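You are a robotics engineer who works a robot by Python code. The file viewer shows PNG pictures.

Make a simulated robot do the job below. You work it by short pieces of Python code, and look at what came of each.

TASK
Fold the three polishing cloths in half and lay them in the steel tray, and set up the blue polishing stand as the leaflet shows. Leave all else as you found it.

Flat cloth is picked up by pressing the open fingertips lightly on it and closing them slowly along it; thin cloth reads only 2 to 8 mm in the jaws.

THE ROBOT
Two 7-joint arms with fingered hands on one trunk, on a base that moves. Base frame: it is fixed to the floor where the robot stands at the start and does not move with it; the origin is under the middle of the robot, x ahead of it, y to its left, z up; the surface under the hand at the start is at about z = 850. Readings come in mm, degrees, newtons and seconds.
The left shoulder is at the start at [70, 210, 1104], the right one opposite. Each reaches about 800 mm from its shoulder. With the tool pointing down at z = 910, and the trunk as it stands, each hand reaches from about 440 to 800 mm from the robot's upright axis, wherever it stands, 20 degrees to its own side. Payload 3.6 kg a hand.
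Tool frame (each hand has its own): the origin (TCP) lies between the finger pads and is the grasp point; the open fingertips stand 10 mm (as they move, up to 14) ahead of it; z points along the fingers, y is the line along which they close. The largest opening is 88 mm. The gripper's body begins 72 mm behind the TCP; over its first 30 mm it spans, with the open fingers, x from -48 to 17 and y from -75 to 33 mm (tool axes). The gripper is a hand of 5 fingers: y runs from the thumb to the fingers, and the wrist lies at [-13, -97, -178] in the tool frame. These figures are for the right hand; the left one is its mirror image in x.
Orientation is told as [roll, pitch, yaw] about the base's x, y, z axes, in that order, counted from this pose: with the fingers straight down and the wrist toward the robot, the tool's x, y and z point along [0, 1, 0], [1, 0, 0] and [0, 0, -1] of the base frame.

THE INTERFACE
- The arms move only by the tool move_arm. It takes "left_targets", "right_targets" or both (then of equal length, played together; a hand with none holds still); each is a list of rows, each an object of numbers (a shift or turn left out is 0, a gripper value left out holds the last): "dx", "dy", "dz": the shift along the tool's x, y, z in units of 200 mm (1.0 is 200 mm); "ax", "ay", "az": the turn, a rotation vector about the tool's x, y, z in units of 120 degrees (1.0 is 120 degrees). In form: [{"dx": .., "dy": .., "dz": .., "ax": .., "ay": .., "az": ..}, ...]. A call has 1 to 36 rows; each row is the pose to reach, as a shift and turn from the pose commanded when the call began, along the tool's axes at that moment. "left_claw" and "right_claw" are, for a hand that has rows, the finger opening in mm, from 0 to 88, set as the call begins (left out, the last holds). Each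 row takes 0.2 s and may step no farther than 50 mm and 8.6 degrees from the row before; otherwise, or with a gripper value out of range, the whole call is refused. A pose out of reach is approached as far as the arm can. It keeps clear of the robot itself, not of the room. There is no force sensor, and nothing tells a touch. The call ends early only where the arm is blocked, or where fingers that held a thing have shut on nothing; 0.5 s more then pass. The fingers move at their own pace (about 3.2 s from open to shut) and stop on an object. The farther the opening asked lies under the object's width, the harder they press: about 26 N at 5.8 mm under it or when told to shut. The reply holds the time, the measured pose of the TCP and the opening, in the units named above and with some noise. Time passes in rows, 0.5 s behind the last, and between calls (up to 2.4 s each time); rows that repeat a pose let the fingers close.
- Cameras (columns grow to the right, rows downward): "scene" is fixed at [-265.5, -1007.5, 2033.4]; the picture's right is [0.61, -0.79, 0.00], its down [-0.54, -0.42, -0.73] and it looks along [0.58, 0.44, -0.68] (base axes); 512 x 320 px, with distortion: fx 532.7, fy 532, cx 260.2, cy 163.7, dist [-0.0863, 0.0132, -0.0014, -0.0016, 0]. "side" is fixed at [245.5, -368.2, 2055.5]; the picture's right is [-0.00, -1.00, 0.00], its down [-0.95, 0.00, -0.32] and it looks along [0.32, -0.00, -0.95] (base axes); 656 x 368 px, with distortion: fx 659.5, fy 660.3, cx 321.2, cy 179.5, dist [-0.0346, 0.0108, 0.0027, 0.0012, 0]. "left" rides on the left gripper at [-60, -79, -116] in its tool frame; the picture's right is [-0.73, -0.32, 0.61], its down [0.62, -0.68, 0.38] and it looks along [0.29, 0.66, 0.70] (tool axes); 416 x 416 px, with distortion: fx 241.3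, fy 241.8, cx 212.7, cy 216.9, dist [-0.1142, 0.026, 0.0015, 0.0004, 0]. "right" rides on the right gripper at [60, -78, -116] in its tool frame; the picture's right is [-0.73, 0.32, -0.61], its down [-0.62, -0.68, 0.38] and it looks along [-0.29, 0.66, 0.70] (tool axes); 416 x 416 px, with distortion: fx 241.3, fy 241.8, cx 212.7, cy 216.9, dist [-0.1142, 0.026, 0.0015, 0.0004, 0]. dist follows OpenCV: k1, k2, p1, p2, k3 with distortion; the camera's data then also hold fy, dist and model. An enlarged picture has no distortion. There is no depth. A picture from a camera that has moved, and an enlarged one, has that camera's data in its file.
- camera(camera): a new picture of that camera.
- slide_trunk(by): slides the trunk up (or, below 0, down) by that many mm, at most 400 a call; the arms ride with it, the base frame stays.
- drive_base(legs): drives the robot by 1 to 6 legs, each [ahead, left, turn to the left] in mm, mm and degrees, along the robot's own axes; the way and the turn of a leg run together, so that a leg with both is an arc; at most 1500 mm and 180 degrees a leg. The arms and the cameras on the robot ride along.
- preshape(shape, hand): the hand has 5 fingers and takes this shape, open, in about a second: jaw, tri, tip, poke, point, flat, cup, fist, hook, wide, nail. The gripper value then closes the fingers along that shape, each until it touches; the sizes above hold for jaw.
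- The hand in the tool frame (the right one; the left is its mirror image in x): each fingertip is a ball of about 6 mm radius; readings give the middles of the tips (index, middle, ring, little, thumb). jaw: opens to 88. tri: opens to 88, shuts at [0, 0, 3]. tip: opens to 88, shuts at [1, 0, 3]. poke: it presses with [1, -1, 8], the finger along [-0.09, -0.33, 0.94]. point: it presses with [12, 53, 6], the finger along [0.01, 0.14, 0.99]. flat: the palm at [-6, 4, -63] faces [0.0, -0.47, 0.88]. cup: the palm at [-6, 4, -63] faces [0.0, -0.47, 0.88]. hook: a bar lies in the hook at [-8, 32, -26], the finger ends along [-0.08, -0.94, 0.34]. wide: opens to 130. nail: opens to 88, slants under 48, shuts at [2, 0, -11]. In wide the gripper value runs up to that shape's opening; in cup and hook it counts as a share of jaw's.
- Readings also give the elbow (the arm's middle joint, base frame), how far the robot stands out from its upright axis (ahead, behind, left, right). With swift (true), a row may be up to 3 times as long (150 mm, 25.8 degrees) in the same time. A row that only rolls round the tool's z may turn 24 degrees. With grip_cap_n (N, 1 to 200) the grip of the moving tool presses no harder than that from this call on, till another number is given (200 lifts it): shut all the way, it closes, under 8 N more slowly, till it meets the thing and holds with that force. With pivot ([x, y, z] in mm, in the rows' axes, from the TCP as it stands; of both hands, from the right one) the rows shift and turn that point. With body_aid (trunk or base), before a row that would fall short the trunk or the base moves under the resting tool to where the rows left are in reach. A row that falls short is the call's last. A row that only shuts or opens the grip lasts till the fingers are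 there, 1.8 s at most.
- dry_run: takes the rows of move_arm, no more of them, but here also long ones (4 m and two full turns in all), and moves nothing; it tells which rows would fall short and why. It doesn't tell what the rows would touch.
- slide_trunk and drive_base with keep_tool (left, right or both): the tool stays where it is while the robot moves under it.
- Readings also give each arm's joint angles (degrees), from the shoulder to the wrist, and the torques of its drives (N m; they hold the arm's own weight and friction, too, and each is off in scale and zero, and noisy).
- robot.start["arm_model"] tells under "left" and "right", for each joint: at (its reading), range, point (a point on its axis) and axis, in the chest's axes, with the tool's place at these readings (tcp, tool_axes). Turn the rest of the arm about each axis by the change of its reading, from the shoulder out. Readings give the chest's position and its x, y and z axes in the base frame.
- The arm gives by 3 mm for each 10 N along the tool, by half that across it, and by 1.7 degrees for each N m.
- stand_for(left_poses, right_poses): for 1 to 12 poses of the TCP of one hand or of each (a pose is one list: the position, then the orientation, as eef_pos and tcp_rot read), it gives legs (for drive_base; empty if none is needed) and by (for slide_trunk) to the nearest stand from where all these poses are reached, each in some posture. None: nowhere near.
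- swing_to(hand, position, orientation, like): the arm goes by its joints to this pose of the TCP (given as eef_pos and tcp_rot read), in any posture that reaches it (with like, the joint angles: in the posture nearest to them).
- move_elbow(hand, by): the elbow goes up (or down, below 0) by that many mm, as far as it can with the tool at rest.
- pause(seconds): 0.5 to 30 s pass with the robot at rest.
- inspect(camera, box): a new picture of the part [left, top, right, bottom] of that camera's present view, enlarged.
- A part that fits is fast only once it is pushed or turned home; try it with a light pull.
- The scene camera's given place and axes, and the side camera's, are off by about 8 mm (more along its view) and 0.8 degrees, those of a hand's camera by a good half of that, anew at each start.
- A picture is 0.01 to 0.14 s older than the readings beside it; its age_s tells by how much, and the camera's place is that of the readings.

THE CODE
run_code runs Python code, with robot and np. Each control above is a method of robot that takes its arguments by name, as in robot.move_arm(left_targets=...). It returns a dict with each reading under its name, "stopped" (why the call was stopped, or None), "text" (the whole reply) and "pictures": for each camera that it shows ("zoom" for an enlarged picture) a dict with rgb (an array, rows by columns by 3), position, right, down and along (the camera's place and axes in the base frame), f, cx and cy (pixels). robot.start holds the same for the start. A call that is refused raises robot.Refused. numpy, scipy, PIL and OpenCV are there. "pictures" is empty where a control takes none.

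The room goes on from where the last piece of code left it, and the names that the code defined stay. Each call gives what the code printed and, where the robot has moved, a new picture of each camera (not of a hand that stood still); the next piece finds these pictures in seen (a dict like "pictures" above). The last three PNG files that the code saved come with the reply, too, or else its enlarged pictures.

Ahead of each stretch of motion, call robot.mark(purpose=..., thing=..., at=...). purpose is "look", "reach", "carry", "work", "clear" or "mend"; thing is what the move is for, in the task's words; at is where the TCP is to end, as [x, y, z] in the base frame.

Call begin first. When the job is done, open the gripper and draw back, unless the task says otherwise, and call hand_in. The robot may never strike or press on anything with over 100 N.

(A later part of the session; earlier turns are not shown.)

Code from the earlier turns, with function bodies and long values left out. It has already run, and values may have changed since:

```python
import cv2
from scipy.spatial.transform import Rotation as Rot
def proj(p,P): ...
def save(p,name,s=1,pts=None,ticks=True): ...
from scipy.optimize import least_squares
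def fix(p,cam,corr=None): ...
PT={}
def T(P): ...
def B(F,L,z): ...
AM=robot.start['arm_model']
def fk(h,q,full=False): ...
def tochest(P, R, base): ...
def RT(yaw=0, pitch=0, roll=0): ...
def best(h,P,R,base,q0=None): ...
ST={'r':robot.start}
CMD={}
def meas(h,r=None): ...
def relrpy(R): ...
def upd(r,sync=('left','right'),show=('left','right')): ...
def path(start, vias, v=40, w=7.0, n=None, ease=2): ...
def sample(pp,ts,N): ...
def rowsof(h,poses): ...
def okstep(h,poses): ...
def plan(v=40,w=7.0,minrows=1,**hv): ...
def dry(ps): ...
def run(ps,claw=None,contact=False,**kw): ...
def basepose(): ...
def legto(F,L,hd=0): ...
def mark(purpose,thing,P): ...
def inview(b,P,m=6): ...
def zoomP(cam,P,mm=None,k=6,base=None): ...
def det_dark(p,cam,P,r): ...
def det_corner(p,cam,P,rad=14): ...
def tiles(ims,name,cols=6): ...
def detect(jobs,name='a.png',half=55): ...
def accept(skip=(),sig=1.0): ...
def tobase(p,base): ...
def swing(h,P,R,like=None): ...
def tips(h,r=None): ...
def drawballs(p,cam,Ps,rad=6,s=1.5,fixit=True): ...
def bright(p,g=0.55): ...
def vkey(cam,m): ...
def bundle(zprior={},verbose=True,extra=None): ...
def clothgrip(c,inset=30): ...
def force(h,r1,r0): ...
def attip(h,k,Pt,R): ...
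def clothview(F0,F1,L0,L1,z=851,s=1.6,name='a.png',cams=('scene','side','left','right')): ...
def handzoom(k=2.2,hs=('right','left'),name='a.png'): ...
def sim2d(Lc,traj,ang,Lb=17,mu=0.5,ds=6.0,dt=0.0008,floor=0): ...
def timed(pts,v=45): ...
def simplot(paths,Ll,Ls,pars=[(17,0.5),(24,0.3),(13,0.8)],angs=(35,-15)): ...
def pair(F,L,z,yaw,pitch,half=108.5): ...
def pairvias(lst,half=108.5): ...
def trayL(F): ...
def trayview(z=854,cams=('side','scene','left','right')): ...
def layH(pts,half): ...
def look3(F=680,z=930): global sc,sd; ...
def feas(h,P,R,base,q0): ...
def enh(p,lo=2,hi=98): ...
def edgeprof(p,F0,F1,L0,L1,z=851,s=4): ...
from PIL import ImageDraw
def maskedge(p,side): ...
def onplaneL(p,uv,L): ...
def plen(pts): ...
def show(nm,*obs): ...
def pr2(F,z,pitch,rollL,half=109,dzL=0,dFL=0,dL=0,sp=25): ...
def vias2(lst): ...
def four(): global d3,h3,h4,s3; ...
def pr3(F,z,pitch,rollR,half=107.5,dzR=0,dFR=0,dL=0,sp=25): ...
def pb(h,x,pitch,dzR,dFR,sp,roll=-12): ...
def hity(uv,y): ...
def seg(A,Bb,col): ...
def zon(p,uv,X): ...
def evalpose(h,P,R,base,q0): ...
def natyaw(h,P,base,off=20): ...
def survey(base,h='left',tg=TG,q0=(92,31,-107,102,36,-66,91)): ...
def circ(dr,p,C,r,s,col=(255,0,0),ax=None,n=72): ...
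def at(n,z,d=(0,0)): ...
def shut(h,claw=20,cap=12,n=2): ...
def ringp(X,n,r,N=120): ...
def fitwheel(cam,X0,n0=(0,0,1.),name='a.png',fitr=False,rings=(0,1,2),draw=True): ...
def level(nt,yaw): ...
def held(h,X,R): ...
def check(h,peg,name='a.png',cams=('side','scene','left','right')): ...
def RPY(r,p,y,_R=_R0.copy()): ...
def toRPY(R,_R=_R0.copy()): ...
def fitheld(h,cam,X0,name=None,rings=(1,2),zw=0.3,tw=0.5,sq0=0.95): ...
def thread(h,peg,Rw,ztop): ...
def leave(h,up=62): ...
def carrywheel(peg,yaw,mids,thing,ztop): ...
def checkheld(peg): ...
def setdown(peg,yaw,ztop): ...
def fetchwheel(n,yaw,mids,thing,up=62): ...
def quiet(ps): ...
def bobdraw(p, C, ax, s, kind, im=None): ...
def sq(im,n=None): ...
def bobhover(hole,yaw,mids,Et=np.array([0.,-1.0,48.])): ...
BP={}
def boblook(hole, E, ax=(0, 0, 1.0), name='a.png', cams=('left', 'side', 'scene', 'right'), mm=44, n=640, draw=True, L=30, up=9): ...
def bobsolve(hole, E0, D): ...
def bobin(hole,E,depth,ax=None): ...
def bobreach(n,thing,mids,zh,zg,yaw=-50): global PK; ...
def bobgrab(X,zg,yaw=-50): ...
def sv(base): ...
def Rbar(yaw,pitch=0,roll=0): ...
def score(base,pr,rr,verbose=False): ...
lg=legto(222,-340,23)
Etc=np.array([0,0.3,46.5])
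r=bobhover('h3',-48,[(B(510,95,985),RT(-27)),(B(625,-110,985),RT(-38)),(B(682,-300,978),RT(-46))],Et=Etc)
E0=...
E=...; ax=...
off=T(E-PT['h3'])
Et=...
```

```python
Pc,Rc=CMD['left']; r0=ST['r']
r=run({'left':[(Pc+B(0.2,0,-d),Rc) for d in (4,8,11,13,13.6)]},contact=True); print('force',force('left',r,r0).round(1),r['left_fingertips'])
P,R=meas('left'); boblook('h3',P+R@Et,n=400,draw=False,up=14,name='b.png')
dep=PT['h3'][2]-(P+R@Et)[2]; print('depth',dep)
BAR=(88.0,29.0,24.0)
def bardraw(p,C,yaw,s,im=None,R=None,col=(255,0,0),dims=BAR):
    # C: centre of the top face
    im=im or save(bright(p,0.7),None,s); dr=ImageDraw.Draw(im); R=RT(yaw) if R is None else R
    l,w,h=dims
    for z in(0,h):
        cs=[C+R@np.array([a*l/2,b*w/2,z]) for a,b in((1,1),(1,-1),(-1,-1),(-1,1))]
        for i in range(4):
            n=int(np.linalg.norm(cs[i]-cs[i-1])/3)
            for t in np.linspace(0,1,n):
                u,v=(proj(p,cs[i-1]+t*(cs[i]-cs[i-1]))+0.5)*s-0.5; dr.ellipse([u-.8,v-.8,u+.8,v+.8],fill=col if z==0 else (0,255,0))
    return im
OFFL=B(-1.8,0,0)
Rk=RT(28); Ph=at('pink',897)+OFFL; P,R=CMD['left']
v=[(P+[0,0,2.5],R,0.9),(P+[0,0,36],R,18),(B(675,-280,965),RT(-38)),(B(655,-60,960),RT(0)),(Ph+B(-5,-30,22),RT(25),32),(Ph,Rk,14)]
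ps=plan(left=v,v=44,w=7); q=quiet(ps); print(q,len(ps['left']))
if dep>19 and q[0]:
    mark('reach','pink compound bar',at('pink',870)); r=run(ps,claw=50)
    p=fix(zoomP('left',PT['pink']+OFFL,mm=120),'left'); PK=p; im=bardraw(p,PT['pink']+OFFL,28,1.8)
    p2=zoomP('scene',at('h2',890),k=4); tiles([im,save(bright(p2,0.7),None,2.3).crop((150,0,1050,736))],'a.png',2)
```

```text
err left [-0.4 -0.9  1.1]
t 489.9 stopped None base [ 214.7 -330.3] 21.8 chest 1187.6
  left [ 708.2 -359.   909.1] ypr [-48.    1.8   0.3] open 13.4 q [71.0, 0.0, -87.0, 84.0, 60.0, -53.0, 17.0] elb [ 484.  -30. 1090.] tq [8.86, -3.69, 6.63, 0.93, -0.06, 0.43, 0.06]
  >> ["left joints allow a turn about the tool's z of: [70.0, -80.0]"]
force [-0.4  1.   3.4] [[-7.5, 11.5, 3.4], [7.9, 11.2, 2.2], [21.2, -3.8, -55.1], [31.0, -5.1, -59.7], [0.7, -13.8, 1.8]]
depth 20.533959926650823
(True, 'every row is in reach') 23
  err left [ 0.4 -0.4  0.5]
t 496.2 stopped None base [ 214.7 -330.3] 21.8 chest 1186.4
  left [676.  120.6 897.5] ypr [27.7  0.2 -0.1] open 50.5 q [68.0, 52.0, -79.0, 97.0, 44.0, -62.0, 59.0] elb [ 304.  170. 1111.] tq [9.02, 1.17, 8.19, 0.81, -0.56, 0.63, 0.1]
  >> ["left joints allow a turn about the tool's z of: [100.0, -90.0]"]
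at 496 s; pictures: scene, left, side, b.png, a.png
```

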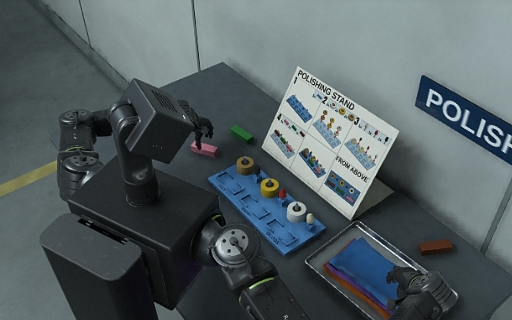

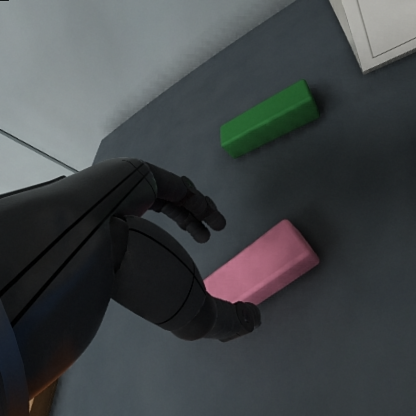

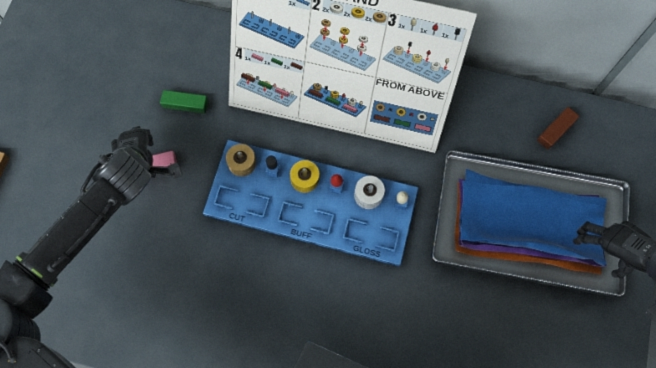

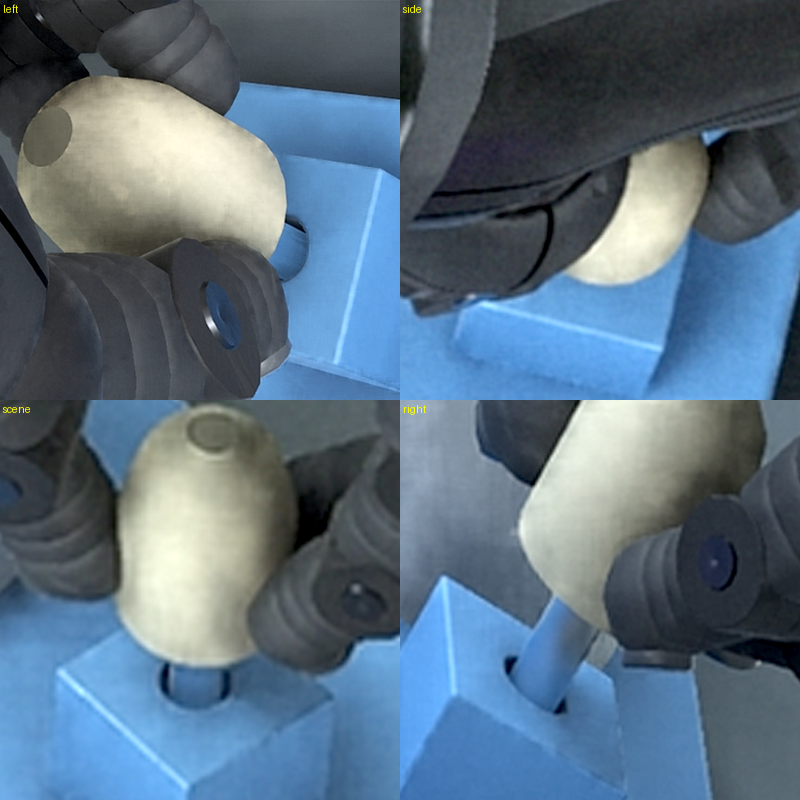

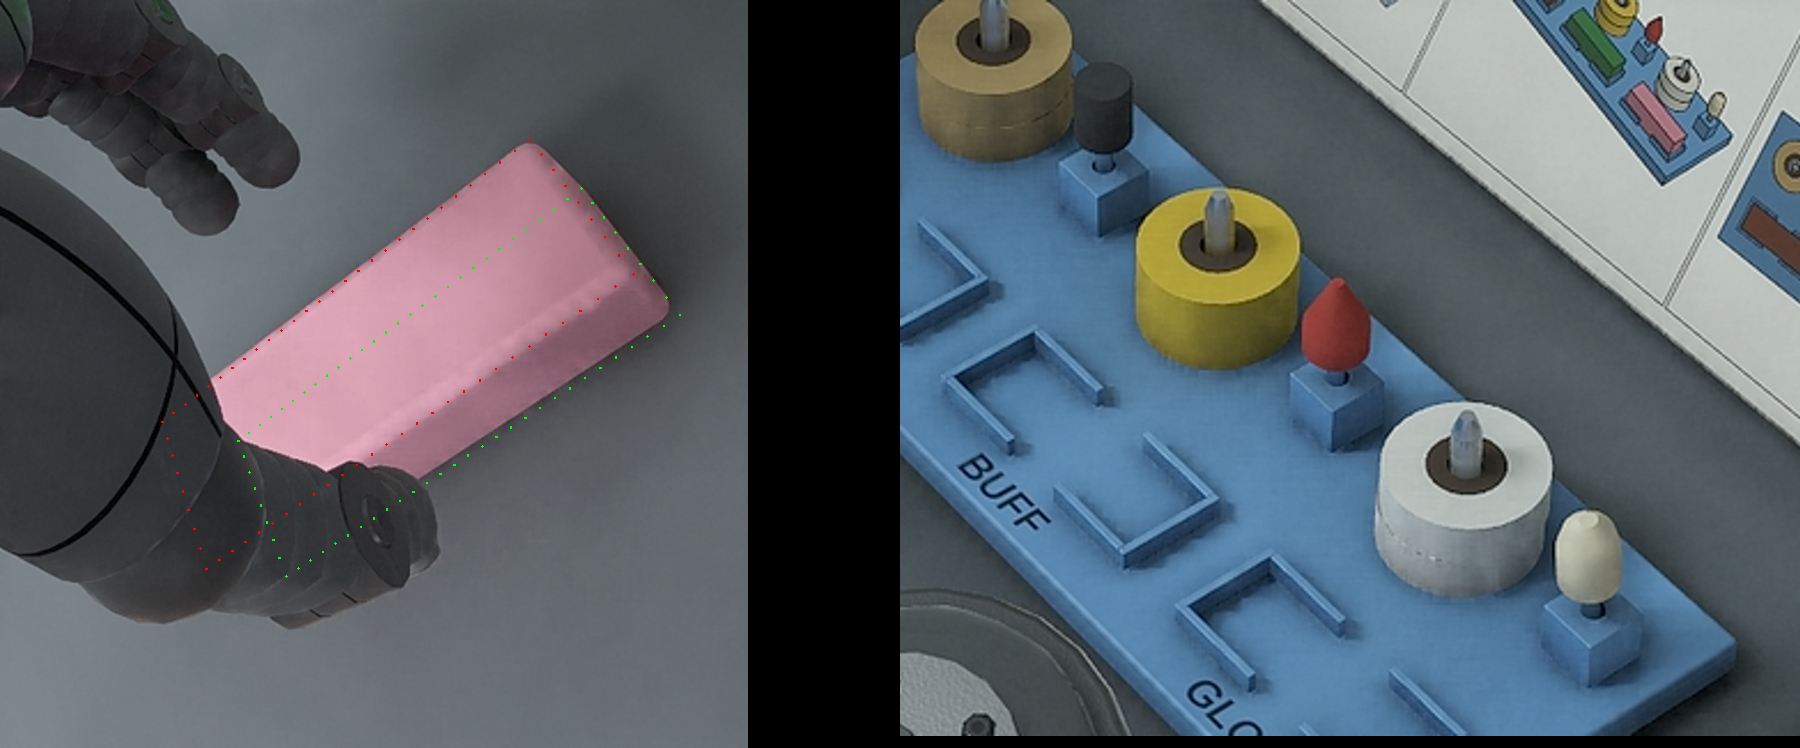

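```python
Pg=at('pink',869.8)+OFFL+B(0.6,0.1,0); Rk=RT(28)
SY=-1.66
pg=plan(left=[(Pg+[0,0,8],Rk,12),(Pg,Rk,6)])
Rc3=RT(SY); test=plan(left=[(Pg,Rk,12),(Pg+[0,0,40],Rk,15),(B(650,0,935),RT(16)),(B(636,-200,930),RT(2)),(at('c3',912),Rc3),(at('c3',884),Rc3,8)])
print(quiet(test))
r=run(pg,claw=44,contact=True)
r=run({'left':[CMD['left']]*2},claw=0,grip_cap_n=14,contact=True); print(r['left_fingertips'],r['left_opening'])
P,R=meas('left'); p=fix(zoomP('left',P,mm=120),'left'); bardraw(p,P+R@np.array([0,0,-4.2]),0,1.8,R=R).save('a.png')
```

```text
(True, 'every row is in reach')
  err left [-0.7  0.4 -0.9]
t 497.2 stopped None base [ 214.7 -330.3] 21.8 chest 1186.4
  left [675.5 121.5 868.9] ypr [28.2 -0.   0.1] open 42.8 q [65.0, 51.0, -80.0, 94.0, 41.0, -60.0, 61.0] elb [ 306.  166. 1098.] tq [9.05, 1.86, 8.01, 1.53, -0.68, 0.61, 0.03]
  >> ["left joints allow a turn about the tool's z of: [100.0, -90.0]"]
  err left [-0.4  0.7 -0.9]
t 499.0 stopped None base [ 214.7 -330.3] 21.8 chest 1186.4
  left [675.8 121.8 868.9] ypr [28.2 -0.   0. ] open 25.2 q [65.0, 51.0, -80.0, 94.0, 41.0, -60.0, 61.0] elb [ 306.  166. 1098.] tq [9.67, 1.76, 8.76, 0.93, -0.52, 0.58, 0.05]
  >> ["left joints allow a turn about the tool's z of: [100.0, -90.0]"]
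[[-7.4, 19.4, 3.6], [8.2, 18.9, 3.2], [21.3, -6.2, -51.5], [30.1, -5.6, -57.4], [-0.3, -18.7, 2.8]] 25.2
at 499 s; pictures: scene, left, side, a.png
```

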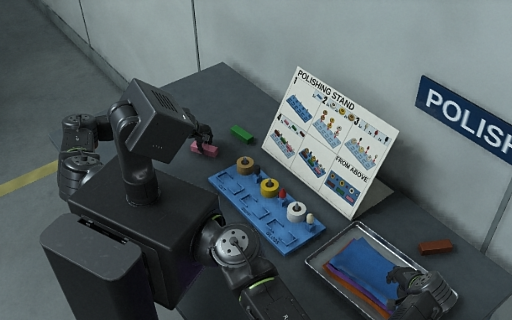

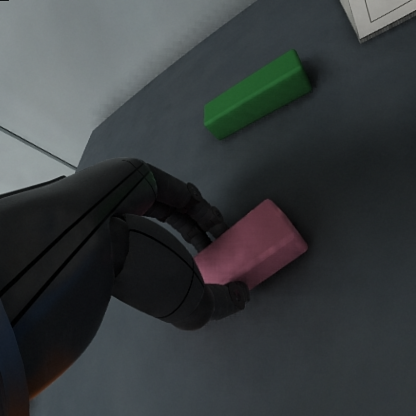

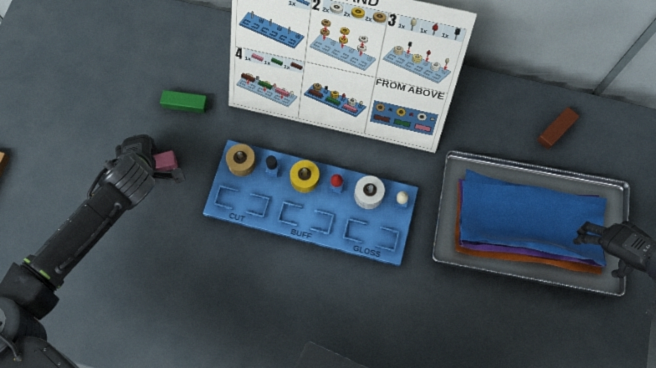

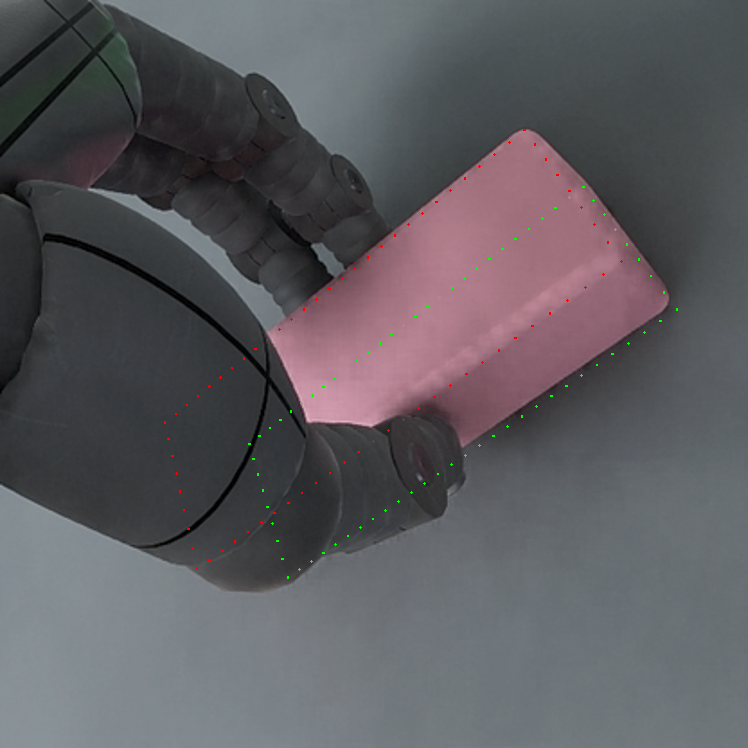

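```python
def cradledraw(p,im,c,s):
    dr=ImageDraw.Draw(im); R=RT(SY); cs=[PT[c]+R@np.array([a*46.6,b*16.8,0]) for a,b in((1,1),(1,-1),(-1,-1),(-1,1))]
    for i in range(4):
        for t in np.linspace(0,1,int(np.linalg.norm(cs[i]-cs[i-1])/3)):
            u,v=(proj(p,cs[i-1]+t*(cs[i]-cs[i-1]))+0.5)*s-0.5; dr.ellipse([u-.8,v-.8,u+.8,v+.8],fill=(255,255,0))
def barlook(h,c,Ct,dR=None,cams=('side','scene','left','right'),name='a.png',off=None,n=640):
    P,R=meas(h); Rb=R if dR is None else R@dR; ims=[]
    for cam in cams:
        C=P+R@Ct+(0 if (cam==h or off is None) else off); p=fix(zoomP(cam,PT[c]+[0,0,12],mm=125),cam)
        u=proj(p,PT[c]+[0,0,12]); sc=p['f']/((PT[c]-p['position'])@p['along']); s=n/(125*sc)
        M=np.array([[s,0,n/2-s*u[0]],[0,s,n/2-s*u[1]]]); q=dict(p); q['rgb']=cv2.warpAffine(p['rgb'],M,(n,n),flags=cv2.INTER_CUBIC); q['f']=p['f']*s; q['cx']=p['cx']*s+M[0,2]; q['cy']=p['cy']*s+M[1,2]
        if 'fy' in q: q['fy']=p['fy']*s
        BP[cam]=q; im=bardraw(q,C,0,1,R=Rb); cradledraw(q,im,c,1); ImageDraw.Draw(im).text((3,3),cam,fill='yellow'); ims.append(im)
    tiles(ims,name,2)
Ct=np.array([0,0.3,-5.1]); TO=B(1.4,-0.8,0)   # TO: true place of the left hand minus the told one
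Pc,Rc=CMD['left']; Ph=at('c3',903)-TO-Rc3@Ct
ps=plan(left=[(Pc+[0,0,22],Rc,11),(B(655,70,922),RT(22),28),(B(630,-90,926),RT(8)),(Ph+B(-5,40,14),RT(SY+0.5),34),(Ph,Rc3,14)],v=42,w=6); q=quiet(ps); print(q,len(ps['left']))
if q[0]:
    mark('carry','pink compound bar',at('c3',883.5)); r=run(ps); barlook('left','c3',Ct,off=TO)
```

```text
(True, 'every row is in reach') 18
  err left [ 1.7  0.1 -0.3]
t 503.1 stopped None base [ 214.7 -330.3] 21.8 chest 1187.0
  left [ 636.9 -317.7  897.6] ypr [-1.6 -0.2  0.2] open 24.9 q [89.0, -1.0, -110.0, 107.0, 44.0, -73.0, 99.0] elb [ 499.  -28. 1174.] tq [8.71, -1.71, 8.34, -0.15, -0.87, 0.2, 0.02]
  >> ["left joints allow a turn about the tool's z of: [50.0, -40.0]"]
at 503 s; pictures: scene, left, side, a.png
```

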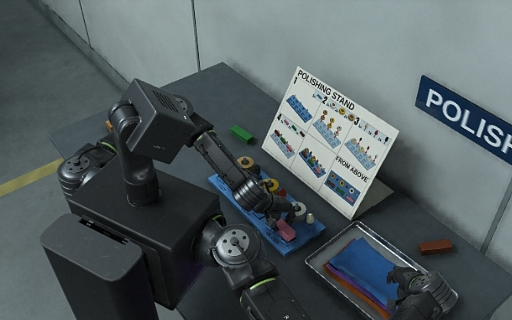

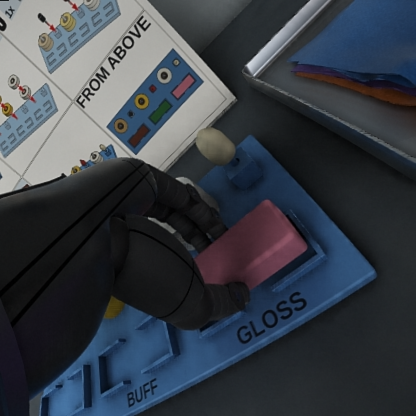

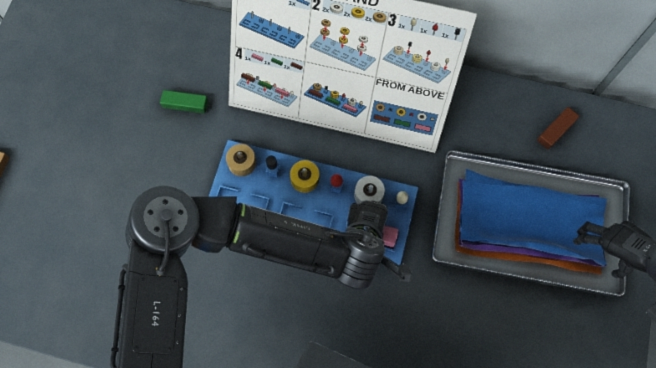

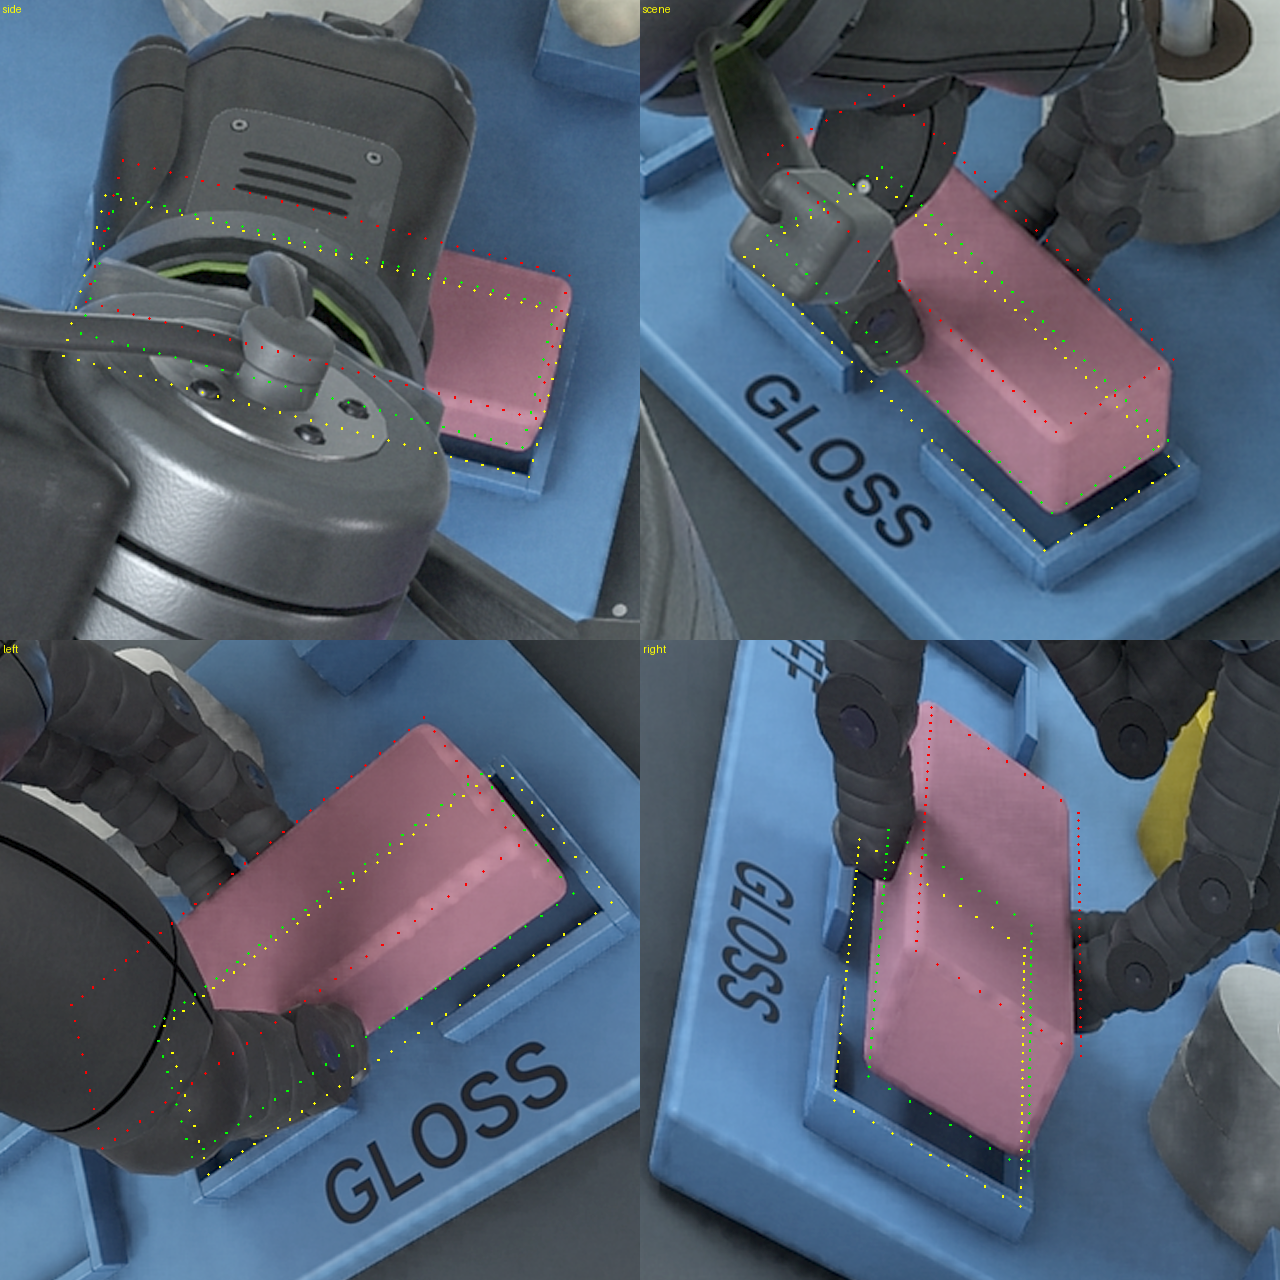

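```python
def barseat(h,d,zt):
    Pc,Rc=CMD[h]; r0=ST['r']; Q=Pc+B(d[0],d[1],0); Qe=Q.copy(); Qe[2]=zt
    r=run({h:[(Q+[0,0,-3],Rc),(Qe+[0,0,7],Rc),(Qe+[0,0,3],Rc),(Qe+[0,0,0.7],Rc),(Qe,Rc)]},contact=True); print('force',force(h,r,r0).round(1),r[h+'_fingertips'])
    return r
r=barseat('left',(-0.7,0.4),882.8); barlook('left','c3',Ct,off=B(0.4,-1.3,0),n=480)
```

```text
err left [ 0.3 -0.2  1.9]
t 504.5 stopped None base [ 214.7 -330.3] 21.8 chest 1187.1
  left [ 636.5 -317.5  884.7] ypr [-1.5 -0.1  0.1] open 25.1 q [88.0, -1.0, -111.0, 106.0, 42.0, -72.0, 99.0] elb [ 500.  -29. 1165.] tq [7.65, -2.31, 6.38, 0.39, 0.06, 0.16, 0.0]
  >> ["left joints allow a turn about the tool's z of: [60.0, -50.0]"]
force [ 1.7 -1.3  3.3] [[-7.3, 18.4, 3.2], [7.4, 17.6, 2.8], [21.7, -4.0, -55.4], [30.4, -5.3, -59.6], [-0.2, -19.5, 2.0]]
at 504 s; pictures: scene, left, side, a.png
```

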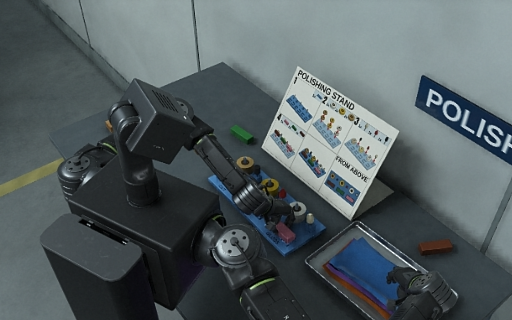

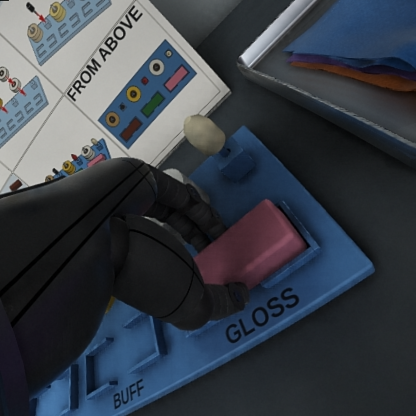

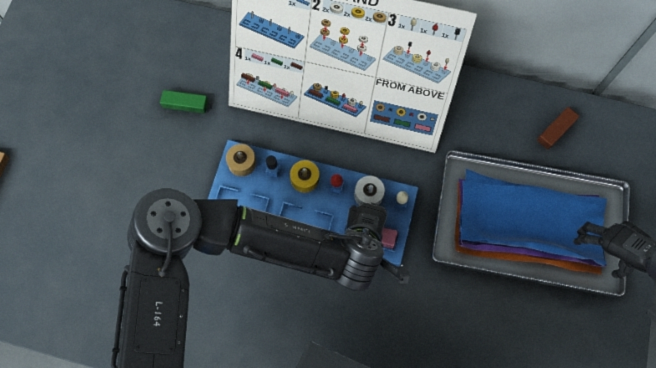

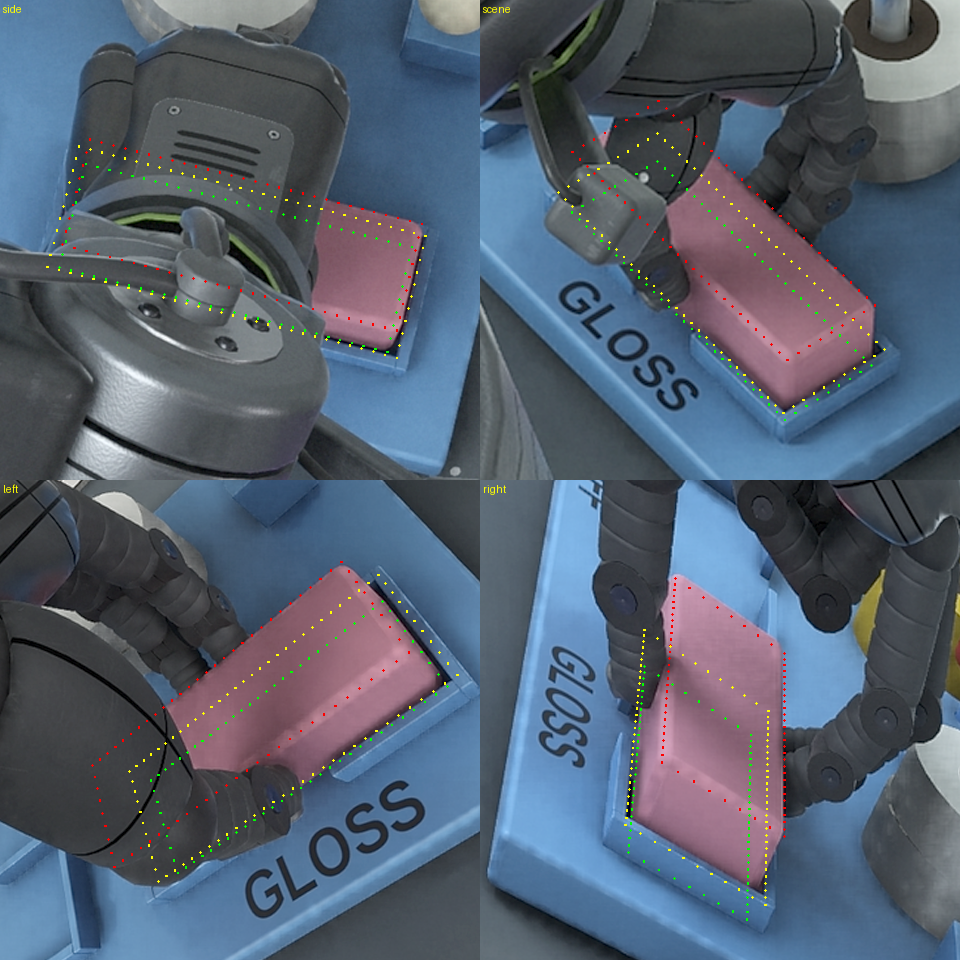

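```python
Rgn=RT(4.5); Phg=at('green',897)+B(-1.4,0.2,0); P,R=CMD['left']
lv=[(P+[0,0,3],R,1.0),(P+[0,0,38],R,18),(B(632,-200,940),RT(-2)),(B(665,30,948),RT(2)),(Phg+B(-32,-4,22),Rgn,32),(Phg,Rgn,14)]
for pr,rr in ((0,0),(0,-6),(6,0),(6,6),(0,6)):
    Rbr=RT(58.6,pr,rr); Phb=at('brown',897); Pgb=at('brown',870)
    rvv=[(Phb+B(-60,-12,40),Rbr,26),(Phb,Rbr,12)]
    a=quiet(plan(right=rvv+[(Pgb,Rbr,8)]))
    Rc1=RT(SY,pr,rr)
    ps2=plan(right=[(Pgb,Rbr,48),(Pgb+[0,0,45],Rbr,45),(B(760,-560,955),RT(48,pr,rr),48),(B(640,-330,950),RT(25,pr,rr),48),(at('c1',915),Rc1,48),(at('c1',884),Rc1,30)],w=8)
    print(pr,rr,a,len(ps2['right']),quiet(ps2))
print(quiet(plan(left=lv+[(at('green',870),Rgn,10)],v=44)))
```

```text
0 0 (True, 'every row is in reach') 31 (False, '(row 20: joint 4 at its end (1 is at the shoulder); short by 27.0 mm and 2.0 degrees; the last pose is in reac')
0 -6 (True, 'every row is in reach') 31 (False, '(row 19: joint 4 at its end (1 is at the shoulder); short by 8.0 mm and 1.0 degrees; the last pose is in reach')
6 0 (True, 'every row is in reach') 31 (False, '(row 19: joint 4 at its end (1 is at the shoulder); short by 8.0 mm and 1.0 degrees; the last pose is in reach')
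6 6 (False, '(row 14: the arm is stretched; short by 7.0 mm and 0.0 degrees; the last pose is in reach with the trunk moved') 31 (False, '(row 8: the arm is stretched; short by 16.0 mm and 0.0 degrees; the last pose is in reach with the trunk moved')
0 6 (False, '(row 14: joint 6 at its end (1 is at the shoulder); short by 8.0 mm and 0.0 degrees; the last pose is in reach') 31 (False, '(row 8: the arm is stretched; short by 15.0 mm and 0.0 degrees; the last pose is in reach with the trunk moved')
(True, 'every row is in reach')
at 504 s; pictures: scene, side
```

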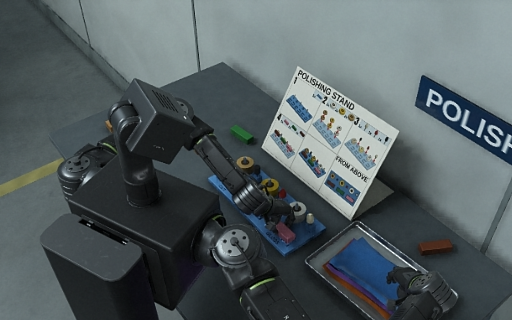

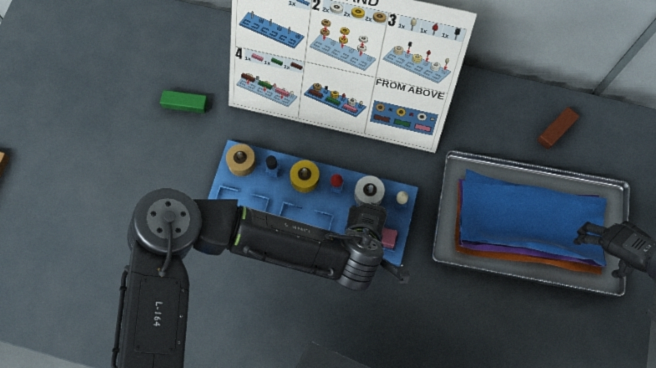

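```python
def full(ps):
    r=robot.dry_run(**{h+'_targets':rowsof(h,p) for h,p in ps.items()})
    t=[l for l in r['text'].split('\n') if 'fingertips' not in l][0]
    return t if 'every row' in t else t[t.find('(row'):t.find('(row')+200]
for pr,rr in ((0,0),(6,0),(0,3),(-6,0)):
    Rbr=RT(58.6,pr,rr); Rc1=RT(SY,pr,rr); Pgb=at('brown',870)
    rows=[(Pgb,Rbr),(Pgb+[0,0,45],Rbr),(B(800,-560,960),RT(48,pr,rr)),(B(740,-420,968),RT(35,pr,rr)),(B(705,-280,968),RT(20,pr,rr)),(B(665,-150,955),RT(8,pr,rr)),(at('c1',915),Rc1),(at('c1',884),Rc1)]
    print(pr,rr,full({'right':rows}))
base=(214.7,-330.3,21.8,1187)
def swivel(h,P,R,base,q0):
    p,r=tochest(P,R,base); lo,hi=np.array(AM[h]['range']).T
    def f(q):
        a,b=fk(h,q); return np.r_[(a-p),200*Rot.from_matrix(r@b.T).as_rotvec(),0.05*np.maximum(0,25-np.minimum(q-lo,hi-q))**1.5]
    s=least_squares(f,np.array(q0,float)); a,b=fk(h,s.x); return s.x.round().tolist(),np.linalg.norm(a-p).round(1),np.minimum(s.x-lo,hi-s.x).min().round(1)
for b in [base,base[:3]+(1240,),(200,-250,12,1187),(190,-200,10,1187)]:
    print(b,swivel('right',at('c1',900),RT(SY),b,(100,-8,-116,87,69,-78,122)))
```

```text
0 0 (row 6: the arm would meet the other arm; short by 91.0 mm and 8.0 degrees; the last pose is in reach with the trunk moved by -200.0 mm; with body_aid the robot looks for a place from which the rows a
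6 0 (row 5: the arm would meet the other arm; short by 6.0 mm and 1.0 degrees; the last pose is in reach with the trunk moved by -250.0 mm; with body_aid the robot looks for a place from which the rows ar
0 3 (row 1: the arm is stretched; short by 7.0 mm and 0.0 degrees; the last pose is in reach with the trunk moved by -200.0 mm; with body_aid the robot looks for a place from which the rows are in reach)
-6 0 (row 6: the arm would meet the other arm; short by 24.0 mm and 2.0 degrees; the last pose is in reach with the trunk moved by -200.0 mm; with body_aid the robot looks for a place from which the rows a
(214.7, -330.3, 21.8, 1187) ([106.0, -12.0, -129.0, 87.0, 76.0, -69.0, 128.0], np.float64(0.1), np.float64(10.5))
(214.7, -330.3, 21.8, 1240) ([96.0, -13.0, -129.0, 82.0, 68.0, -70.0, 129.0], np.float64(0.2), np.float64(10.3))
(200, -250, 12, 1187) ([108.0, -10.0, -128.0, 95.0, 69.0, -67.0, 128.0], np.float64(0.1), np.float64(13.0))
(190, -200, 10, 1187) ([109.0, -5.0, -130.0, 103.0, 65.0, -65.0, 129.0], np.float64(0.0), np.float64(16.1))
at 504 s; pictures: scene, side
```

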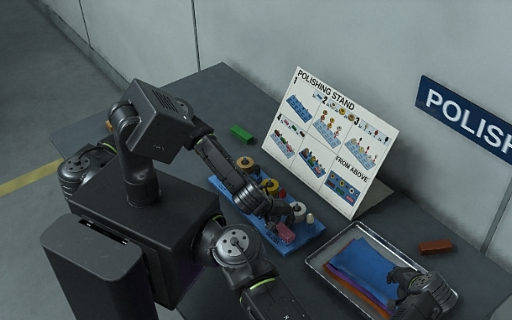

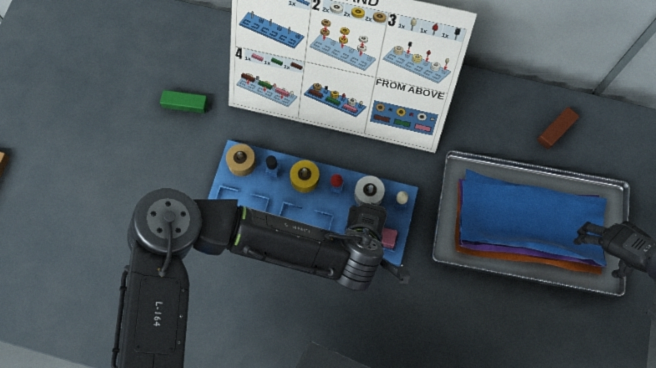

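```python
Rbr=RT(58.6); Phb=at('brown',897)
rvv=[(B(760,-675,968),Rbr,22),(Phb+B(-55,-12,42),Rbr,24),(Phb,Rbr,12)]
ps=plan(left=lv,right=rvv,v=44); q=quiet(ps); print(q,len(ps['left']))
if q[0]:
    mark('reach','green and brown compound bars',at('green',870)); r=run(ps,claw={'left':46,'right':48})
    p=fix(zoomP('left',PT['green'],mm=120),'left'); im=bardraw(p,PT['green']+B(-1.4,0.2,0),4.5,1.6)
    p=fix(zoomP('right',PT['brown'],mm=120),'right'); im2=bardraw(p,PT['brown'],58.6,1.6)
    tiles([im,im2],'a.png',2)
    save(bright(zoomP('side',PT['c3'],k=5),0.8),'b.png',1.5)
```

```text
(True, 'every row is in reach') 24
  err left [-0.9  0.9 -1.3]
  err right [ 1.5 -2.  -2.4]
t 509.7 stopped None base [ 214.7 -330.3] 21.8 chest 1186.9
  left [817.7 102.4 895.7] ypr [ 4.5 -0.2 -0.3] open 46.1 q [87.0, 23.0, -112.0, 48.0, 98.0, -34.0, 10.0] elb [ 438.   87. 1163.] tq [12.13, -1.54, 5.89, -1.21, -0.12, 0.89, 0.05]
  right [ 936.8 -635.3  894.6] ypr [58.6  0.1  0.3] open 47.0 q [78.0, 59.0, -100.0, 32.0, 142.0, -63.0, -79.0] elb [ 616. -665. 1145.] tq [11.45, 2.42, 3.55, -0.95, 0.32, 0.18, 0.01]
  >> ["left joints allow a turn about the tool's z of: [20.0, -70.0]", "right joints allow a turn about the tool's z of: [30.0, 0.0]"]
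at 510 s; pictures: scene, right, left, side, a.png, b.png
```

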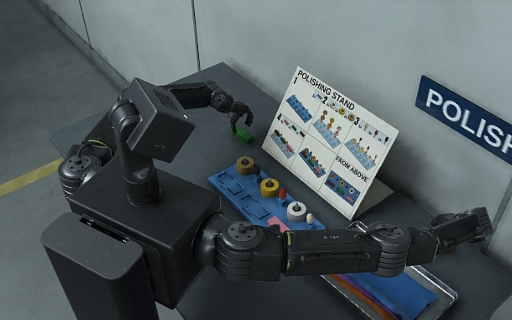

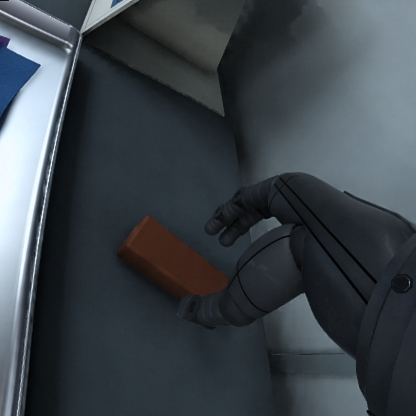

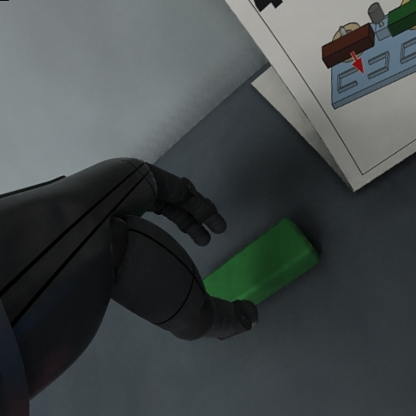

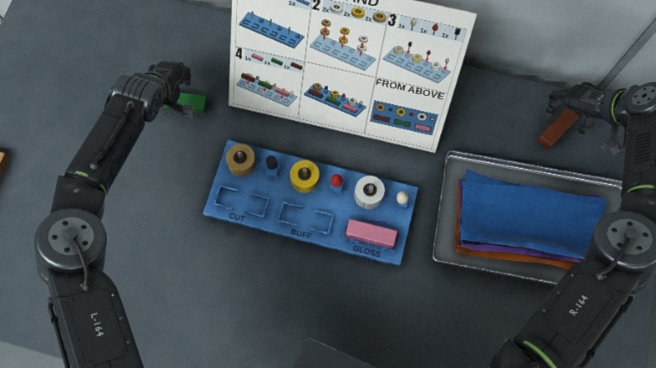

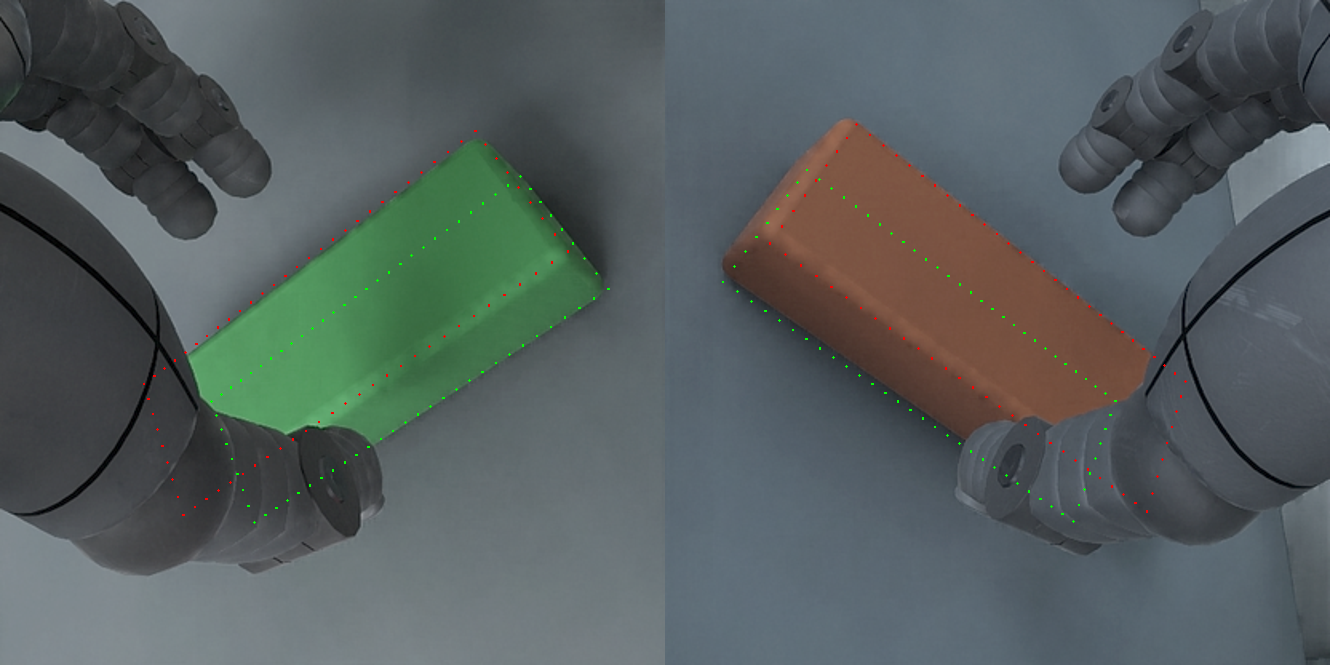

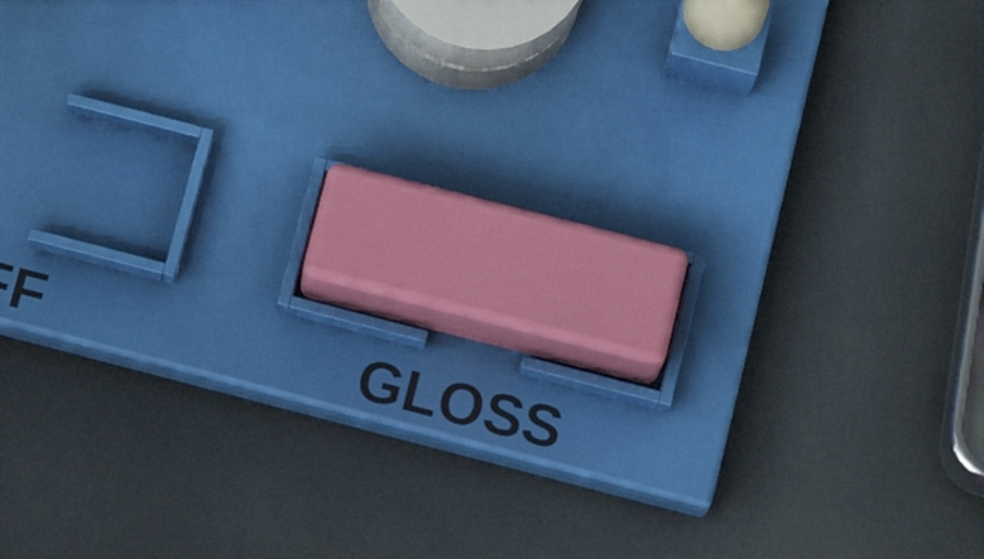

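```python
Pgg=at('green',870)+B(-2.0,0.2,0); Pgb=at('brown',870.5)+Rbr@np.array([1.2,0.6,0])
ps=plan(left=[(Pgg+[0,0,8],Rgn,12),(Pgg,Rgn,6)],right=[(Pgb+[0,0,8],Rbr,12),(Pgb,Rbr,6)]); q=quiet(ps); print(q)
if q[0]:
    r=run(ps,contact=True)
    r=run({h:[CMD[h]]*2 for h in('left','right')},claw=0,grip_cap_n=14,contact=True); print(r['left_fingertips'],r['right_fingertips'])
    ims=[]
    for h in('left','right'):
        P,R=meas(h); p=fix(zoomP(h,P,mm=120),h); ims.append(bardraw(p,P+R@np.array([0,0,P[2]-874]),0,1.6,R=R))
    tiles(ims,'a.png',2)
```

```text
(True, 'every row is in reach')
  err left [ 0.  -0.4 -0.1]
  err right [-0.3  0.1  0.5]
t 511.9 stopped None base [ 214.7 -330.3] 21.8 chest 1186.8
  left [818.  101.1 869.9] ypr [4.5 0.1 0.1] open 46.1 q [84.0, 22.0, -112.0, 46.0, 97.0, -32.0, 9.0] elb [ 441.   80. 1146.] tq [12.84, -0.73, 5.68, -0.83, -0.07, 0.91, 0.04]
  right [ 934.3 -632.1  871. ] ypr [58.7 -0.  -0.1] open 47.0 q [75.0, 58.0, -98.0, 32.0, 142.0, -60.0, -81.0] elb [ 616. -664. 1134.] tq [12.13, 3.86, 3.28, -0.67, 0.32, 0.15, 0.09]
  >> ["left joints allow a turn about the tool's z of: [0.0, 0.0]", "right joints allow a turn about the tool's z of: [30.0, 0.0]"]
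  err left [ 0.  -0.1 -0.1]
  err right [-0.3  0.   0.4]
t 514.0 stopped None base [ 214.7 -330.3] 21.8 chest 1186.8
  left [818.  101.4 869.9] ypr [4.5 0.2 0.1] open 24.4 q [84.0, 22.0, -112.0, 46.0, 97.0, -32.0, 9.0] elb [ 440.   80. 1146.] tq [12.03, -1.27, 5.23, -0.56, 0.03, 0.64, 0.07]
  right [ 934.3 -632.2  870.9] ypr [58.6 -0.  -0.1] open 24.4 q [75.0, 58.0, -98.0, 32.0, 142.0, -60.0, -81.0] elb [ 616. -664. 1134.] tq [12.2, 3.69, 3.61, -0.92, 0.45, 0.12, 0.04]
  >> ["left joints allow a turn about the tool's z of: [0.0, 0.0]", "right joints allow a turn about the tool's z of: [30.0, 0.0]"]
[[-6.8, 17.8, 2.6], [7.0, 18.1, 3.2], [20.5, -5.3, -50.4], [29.5, -6.0, -57.3], [-0.3, -18.9, 2.1]] [[6.9, 17.0, 2.8], [-8.3, 17.2, 3.1], [-20.5, -6.1, -52.4], [-30.6, -6.5, -57.0], [0.0, -19.4, 1.6]]
at 514 s; pictures: scene, right, left, side, a.png
```

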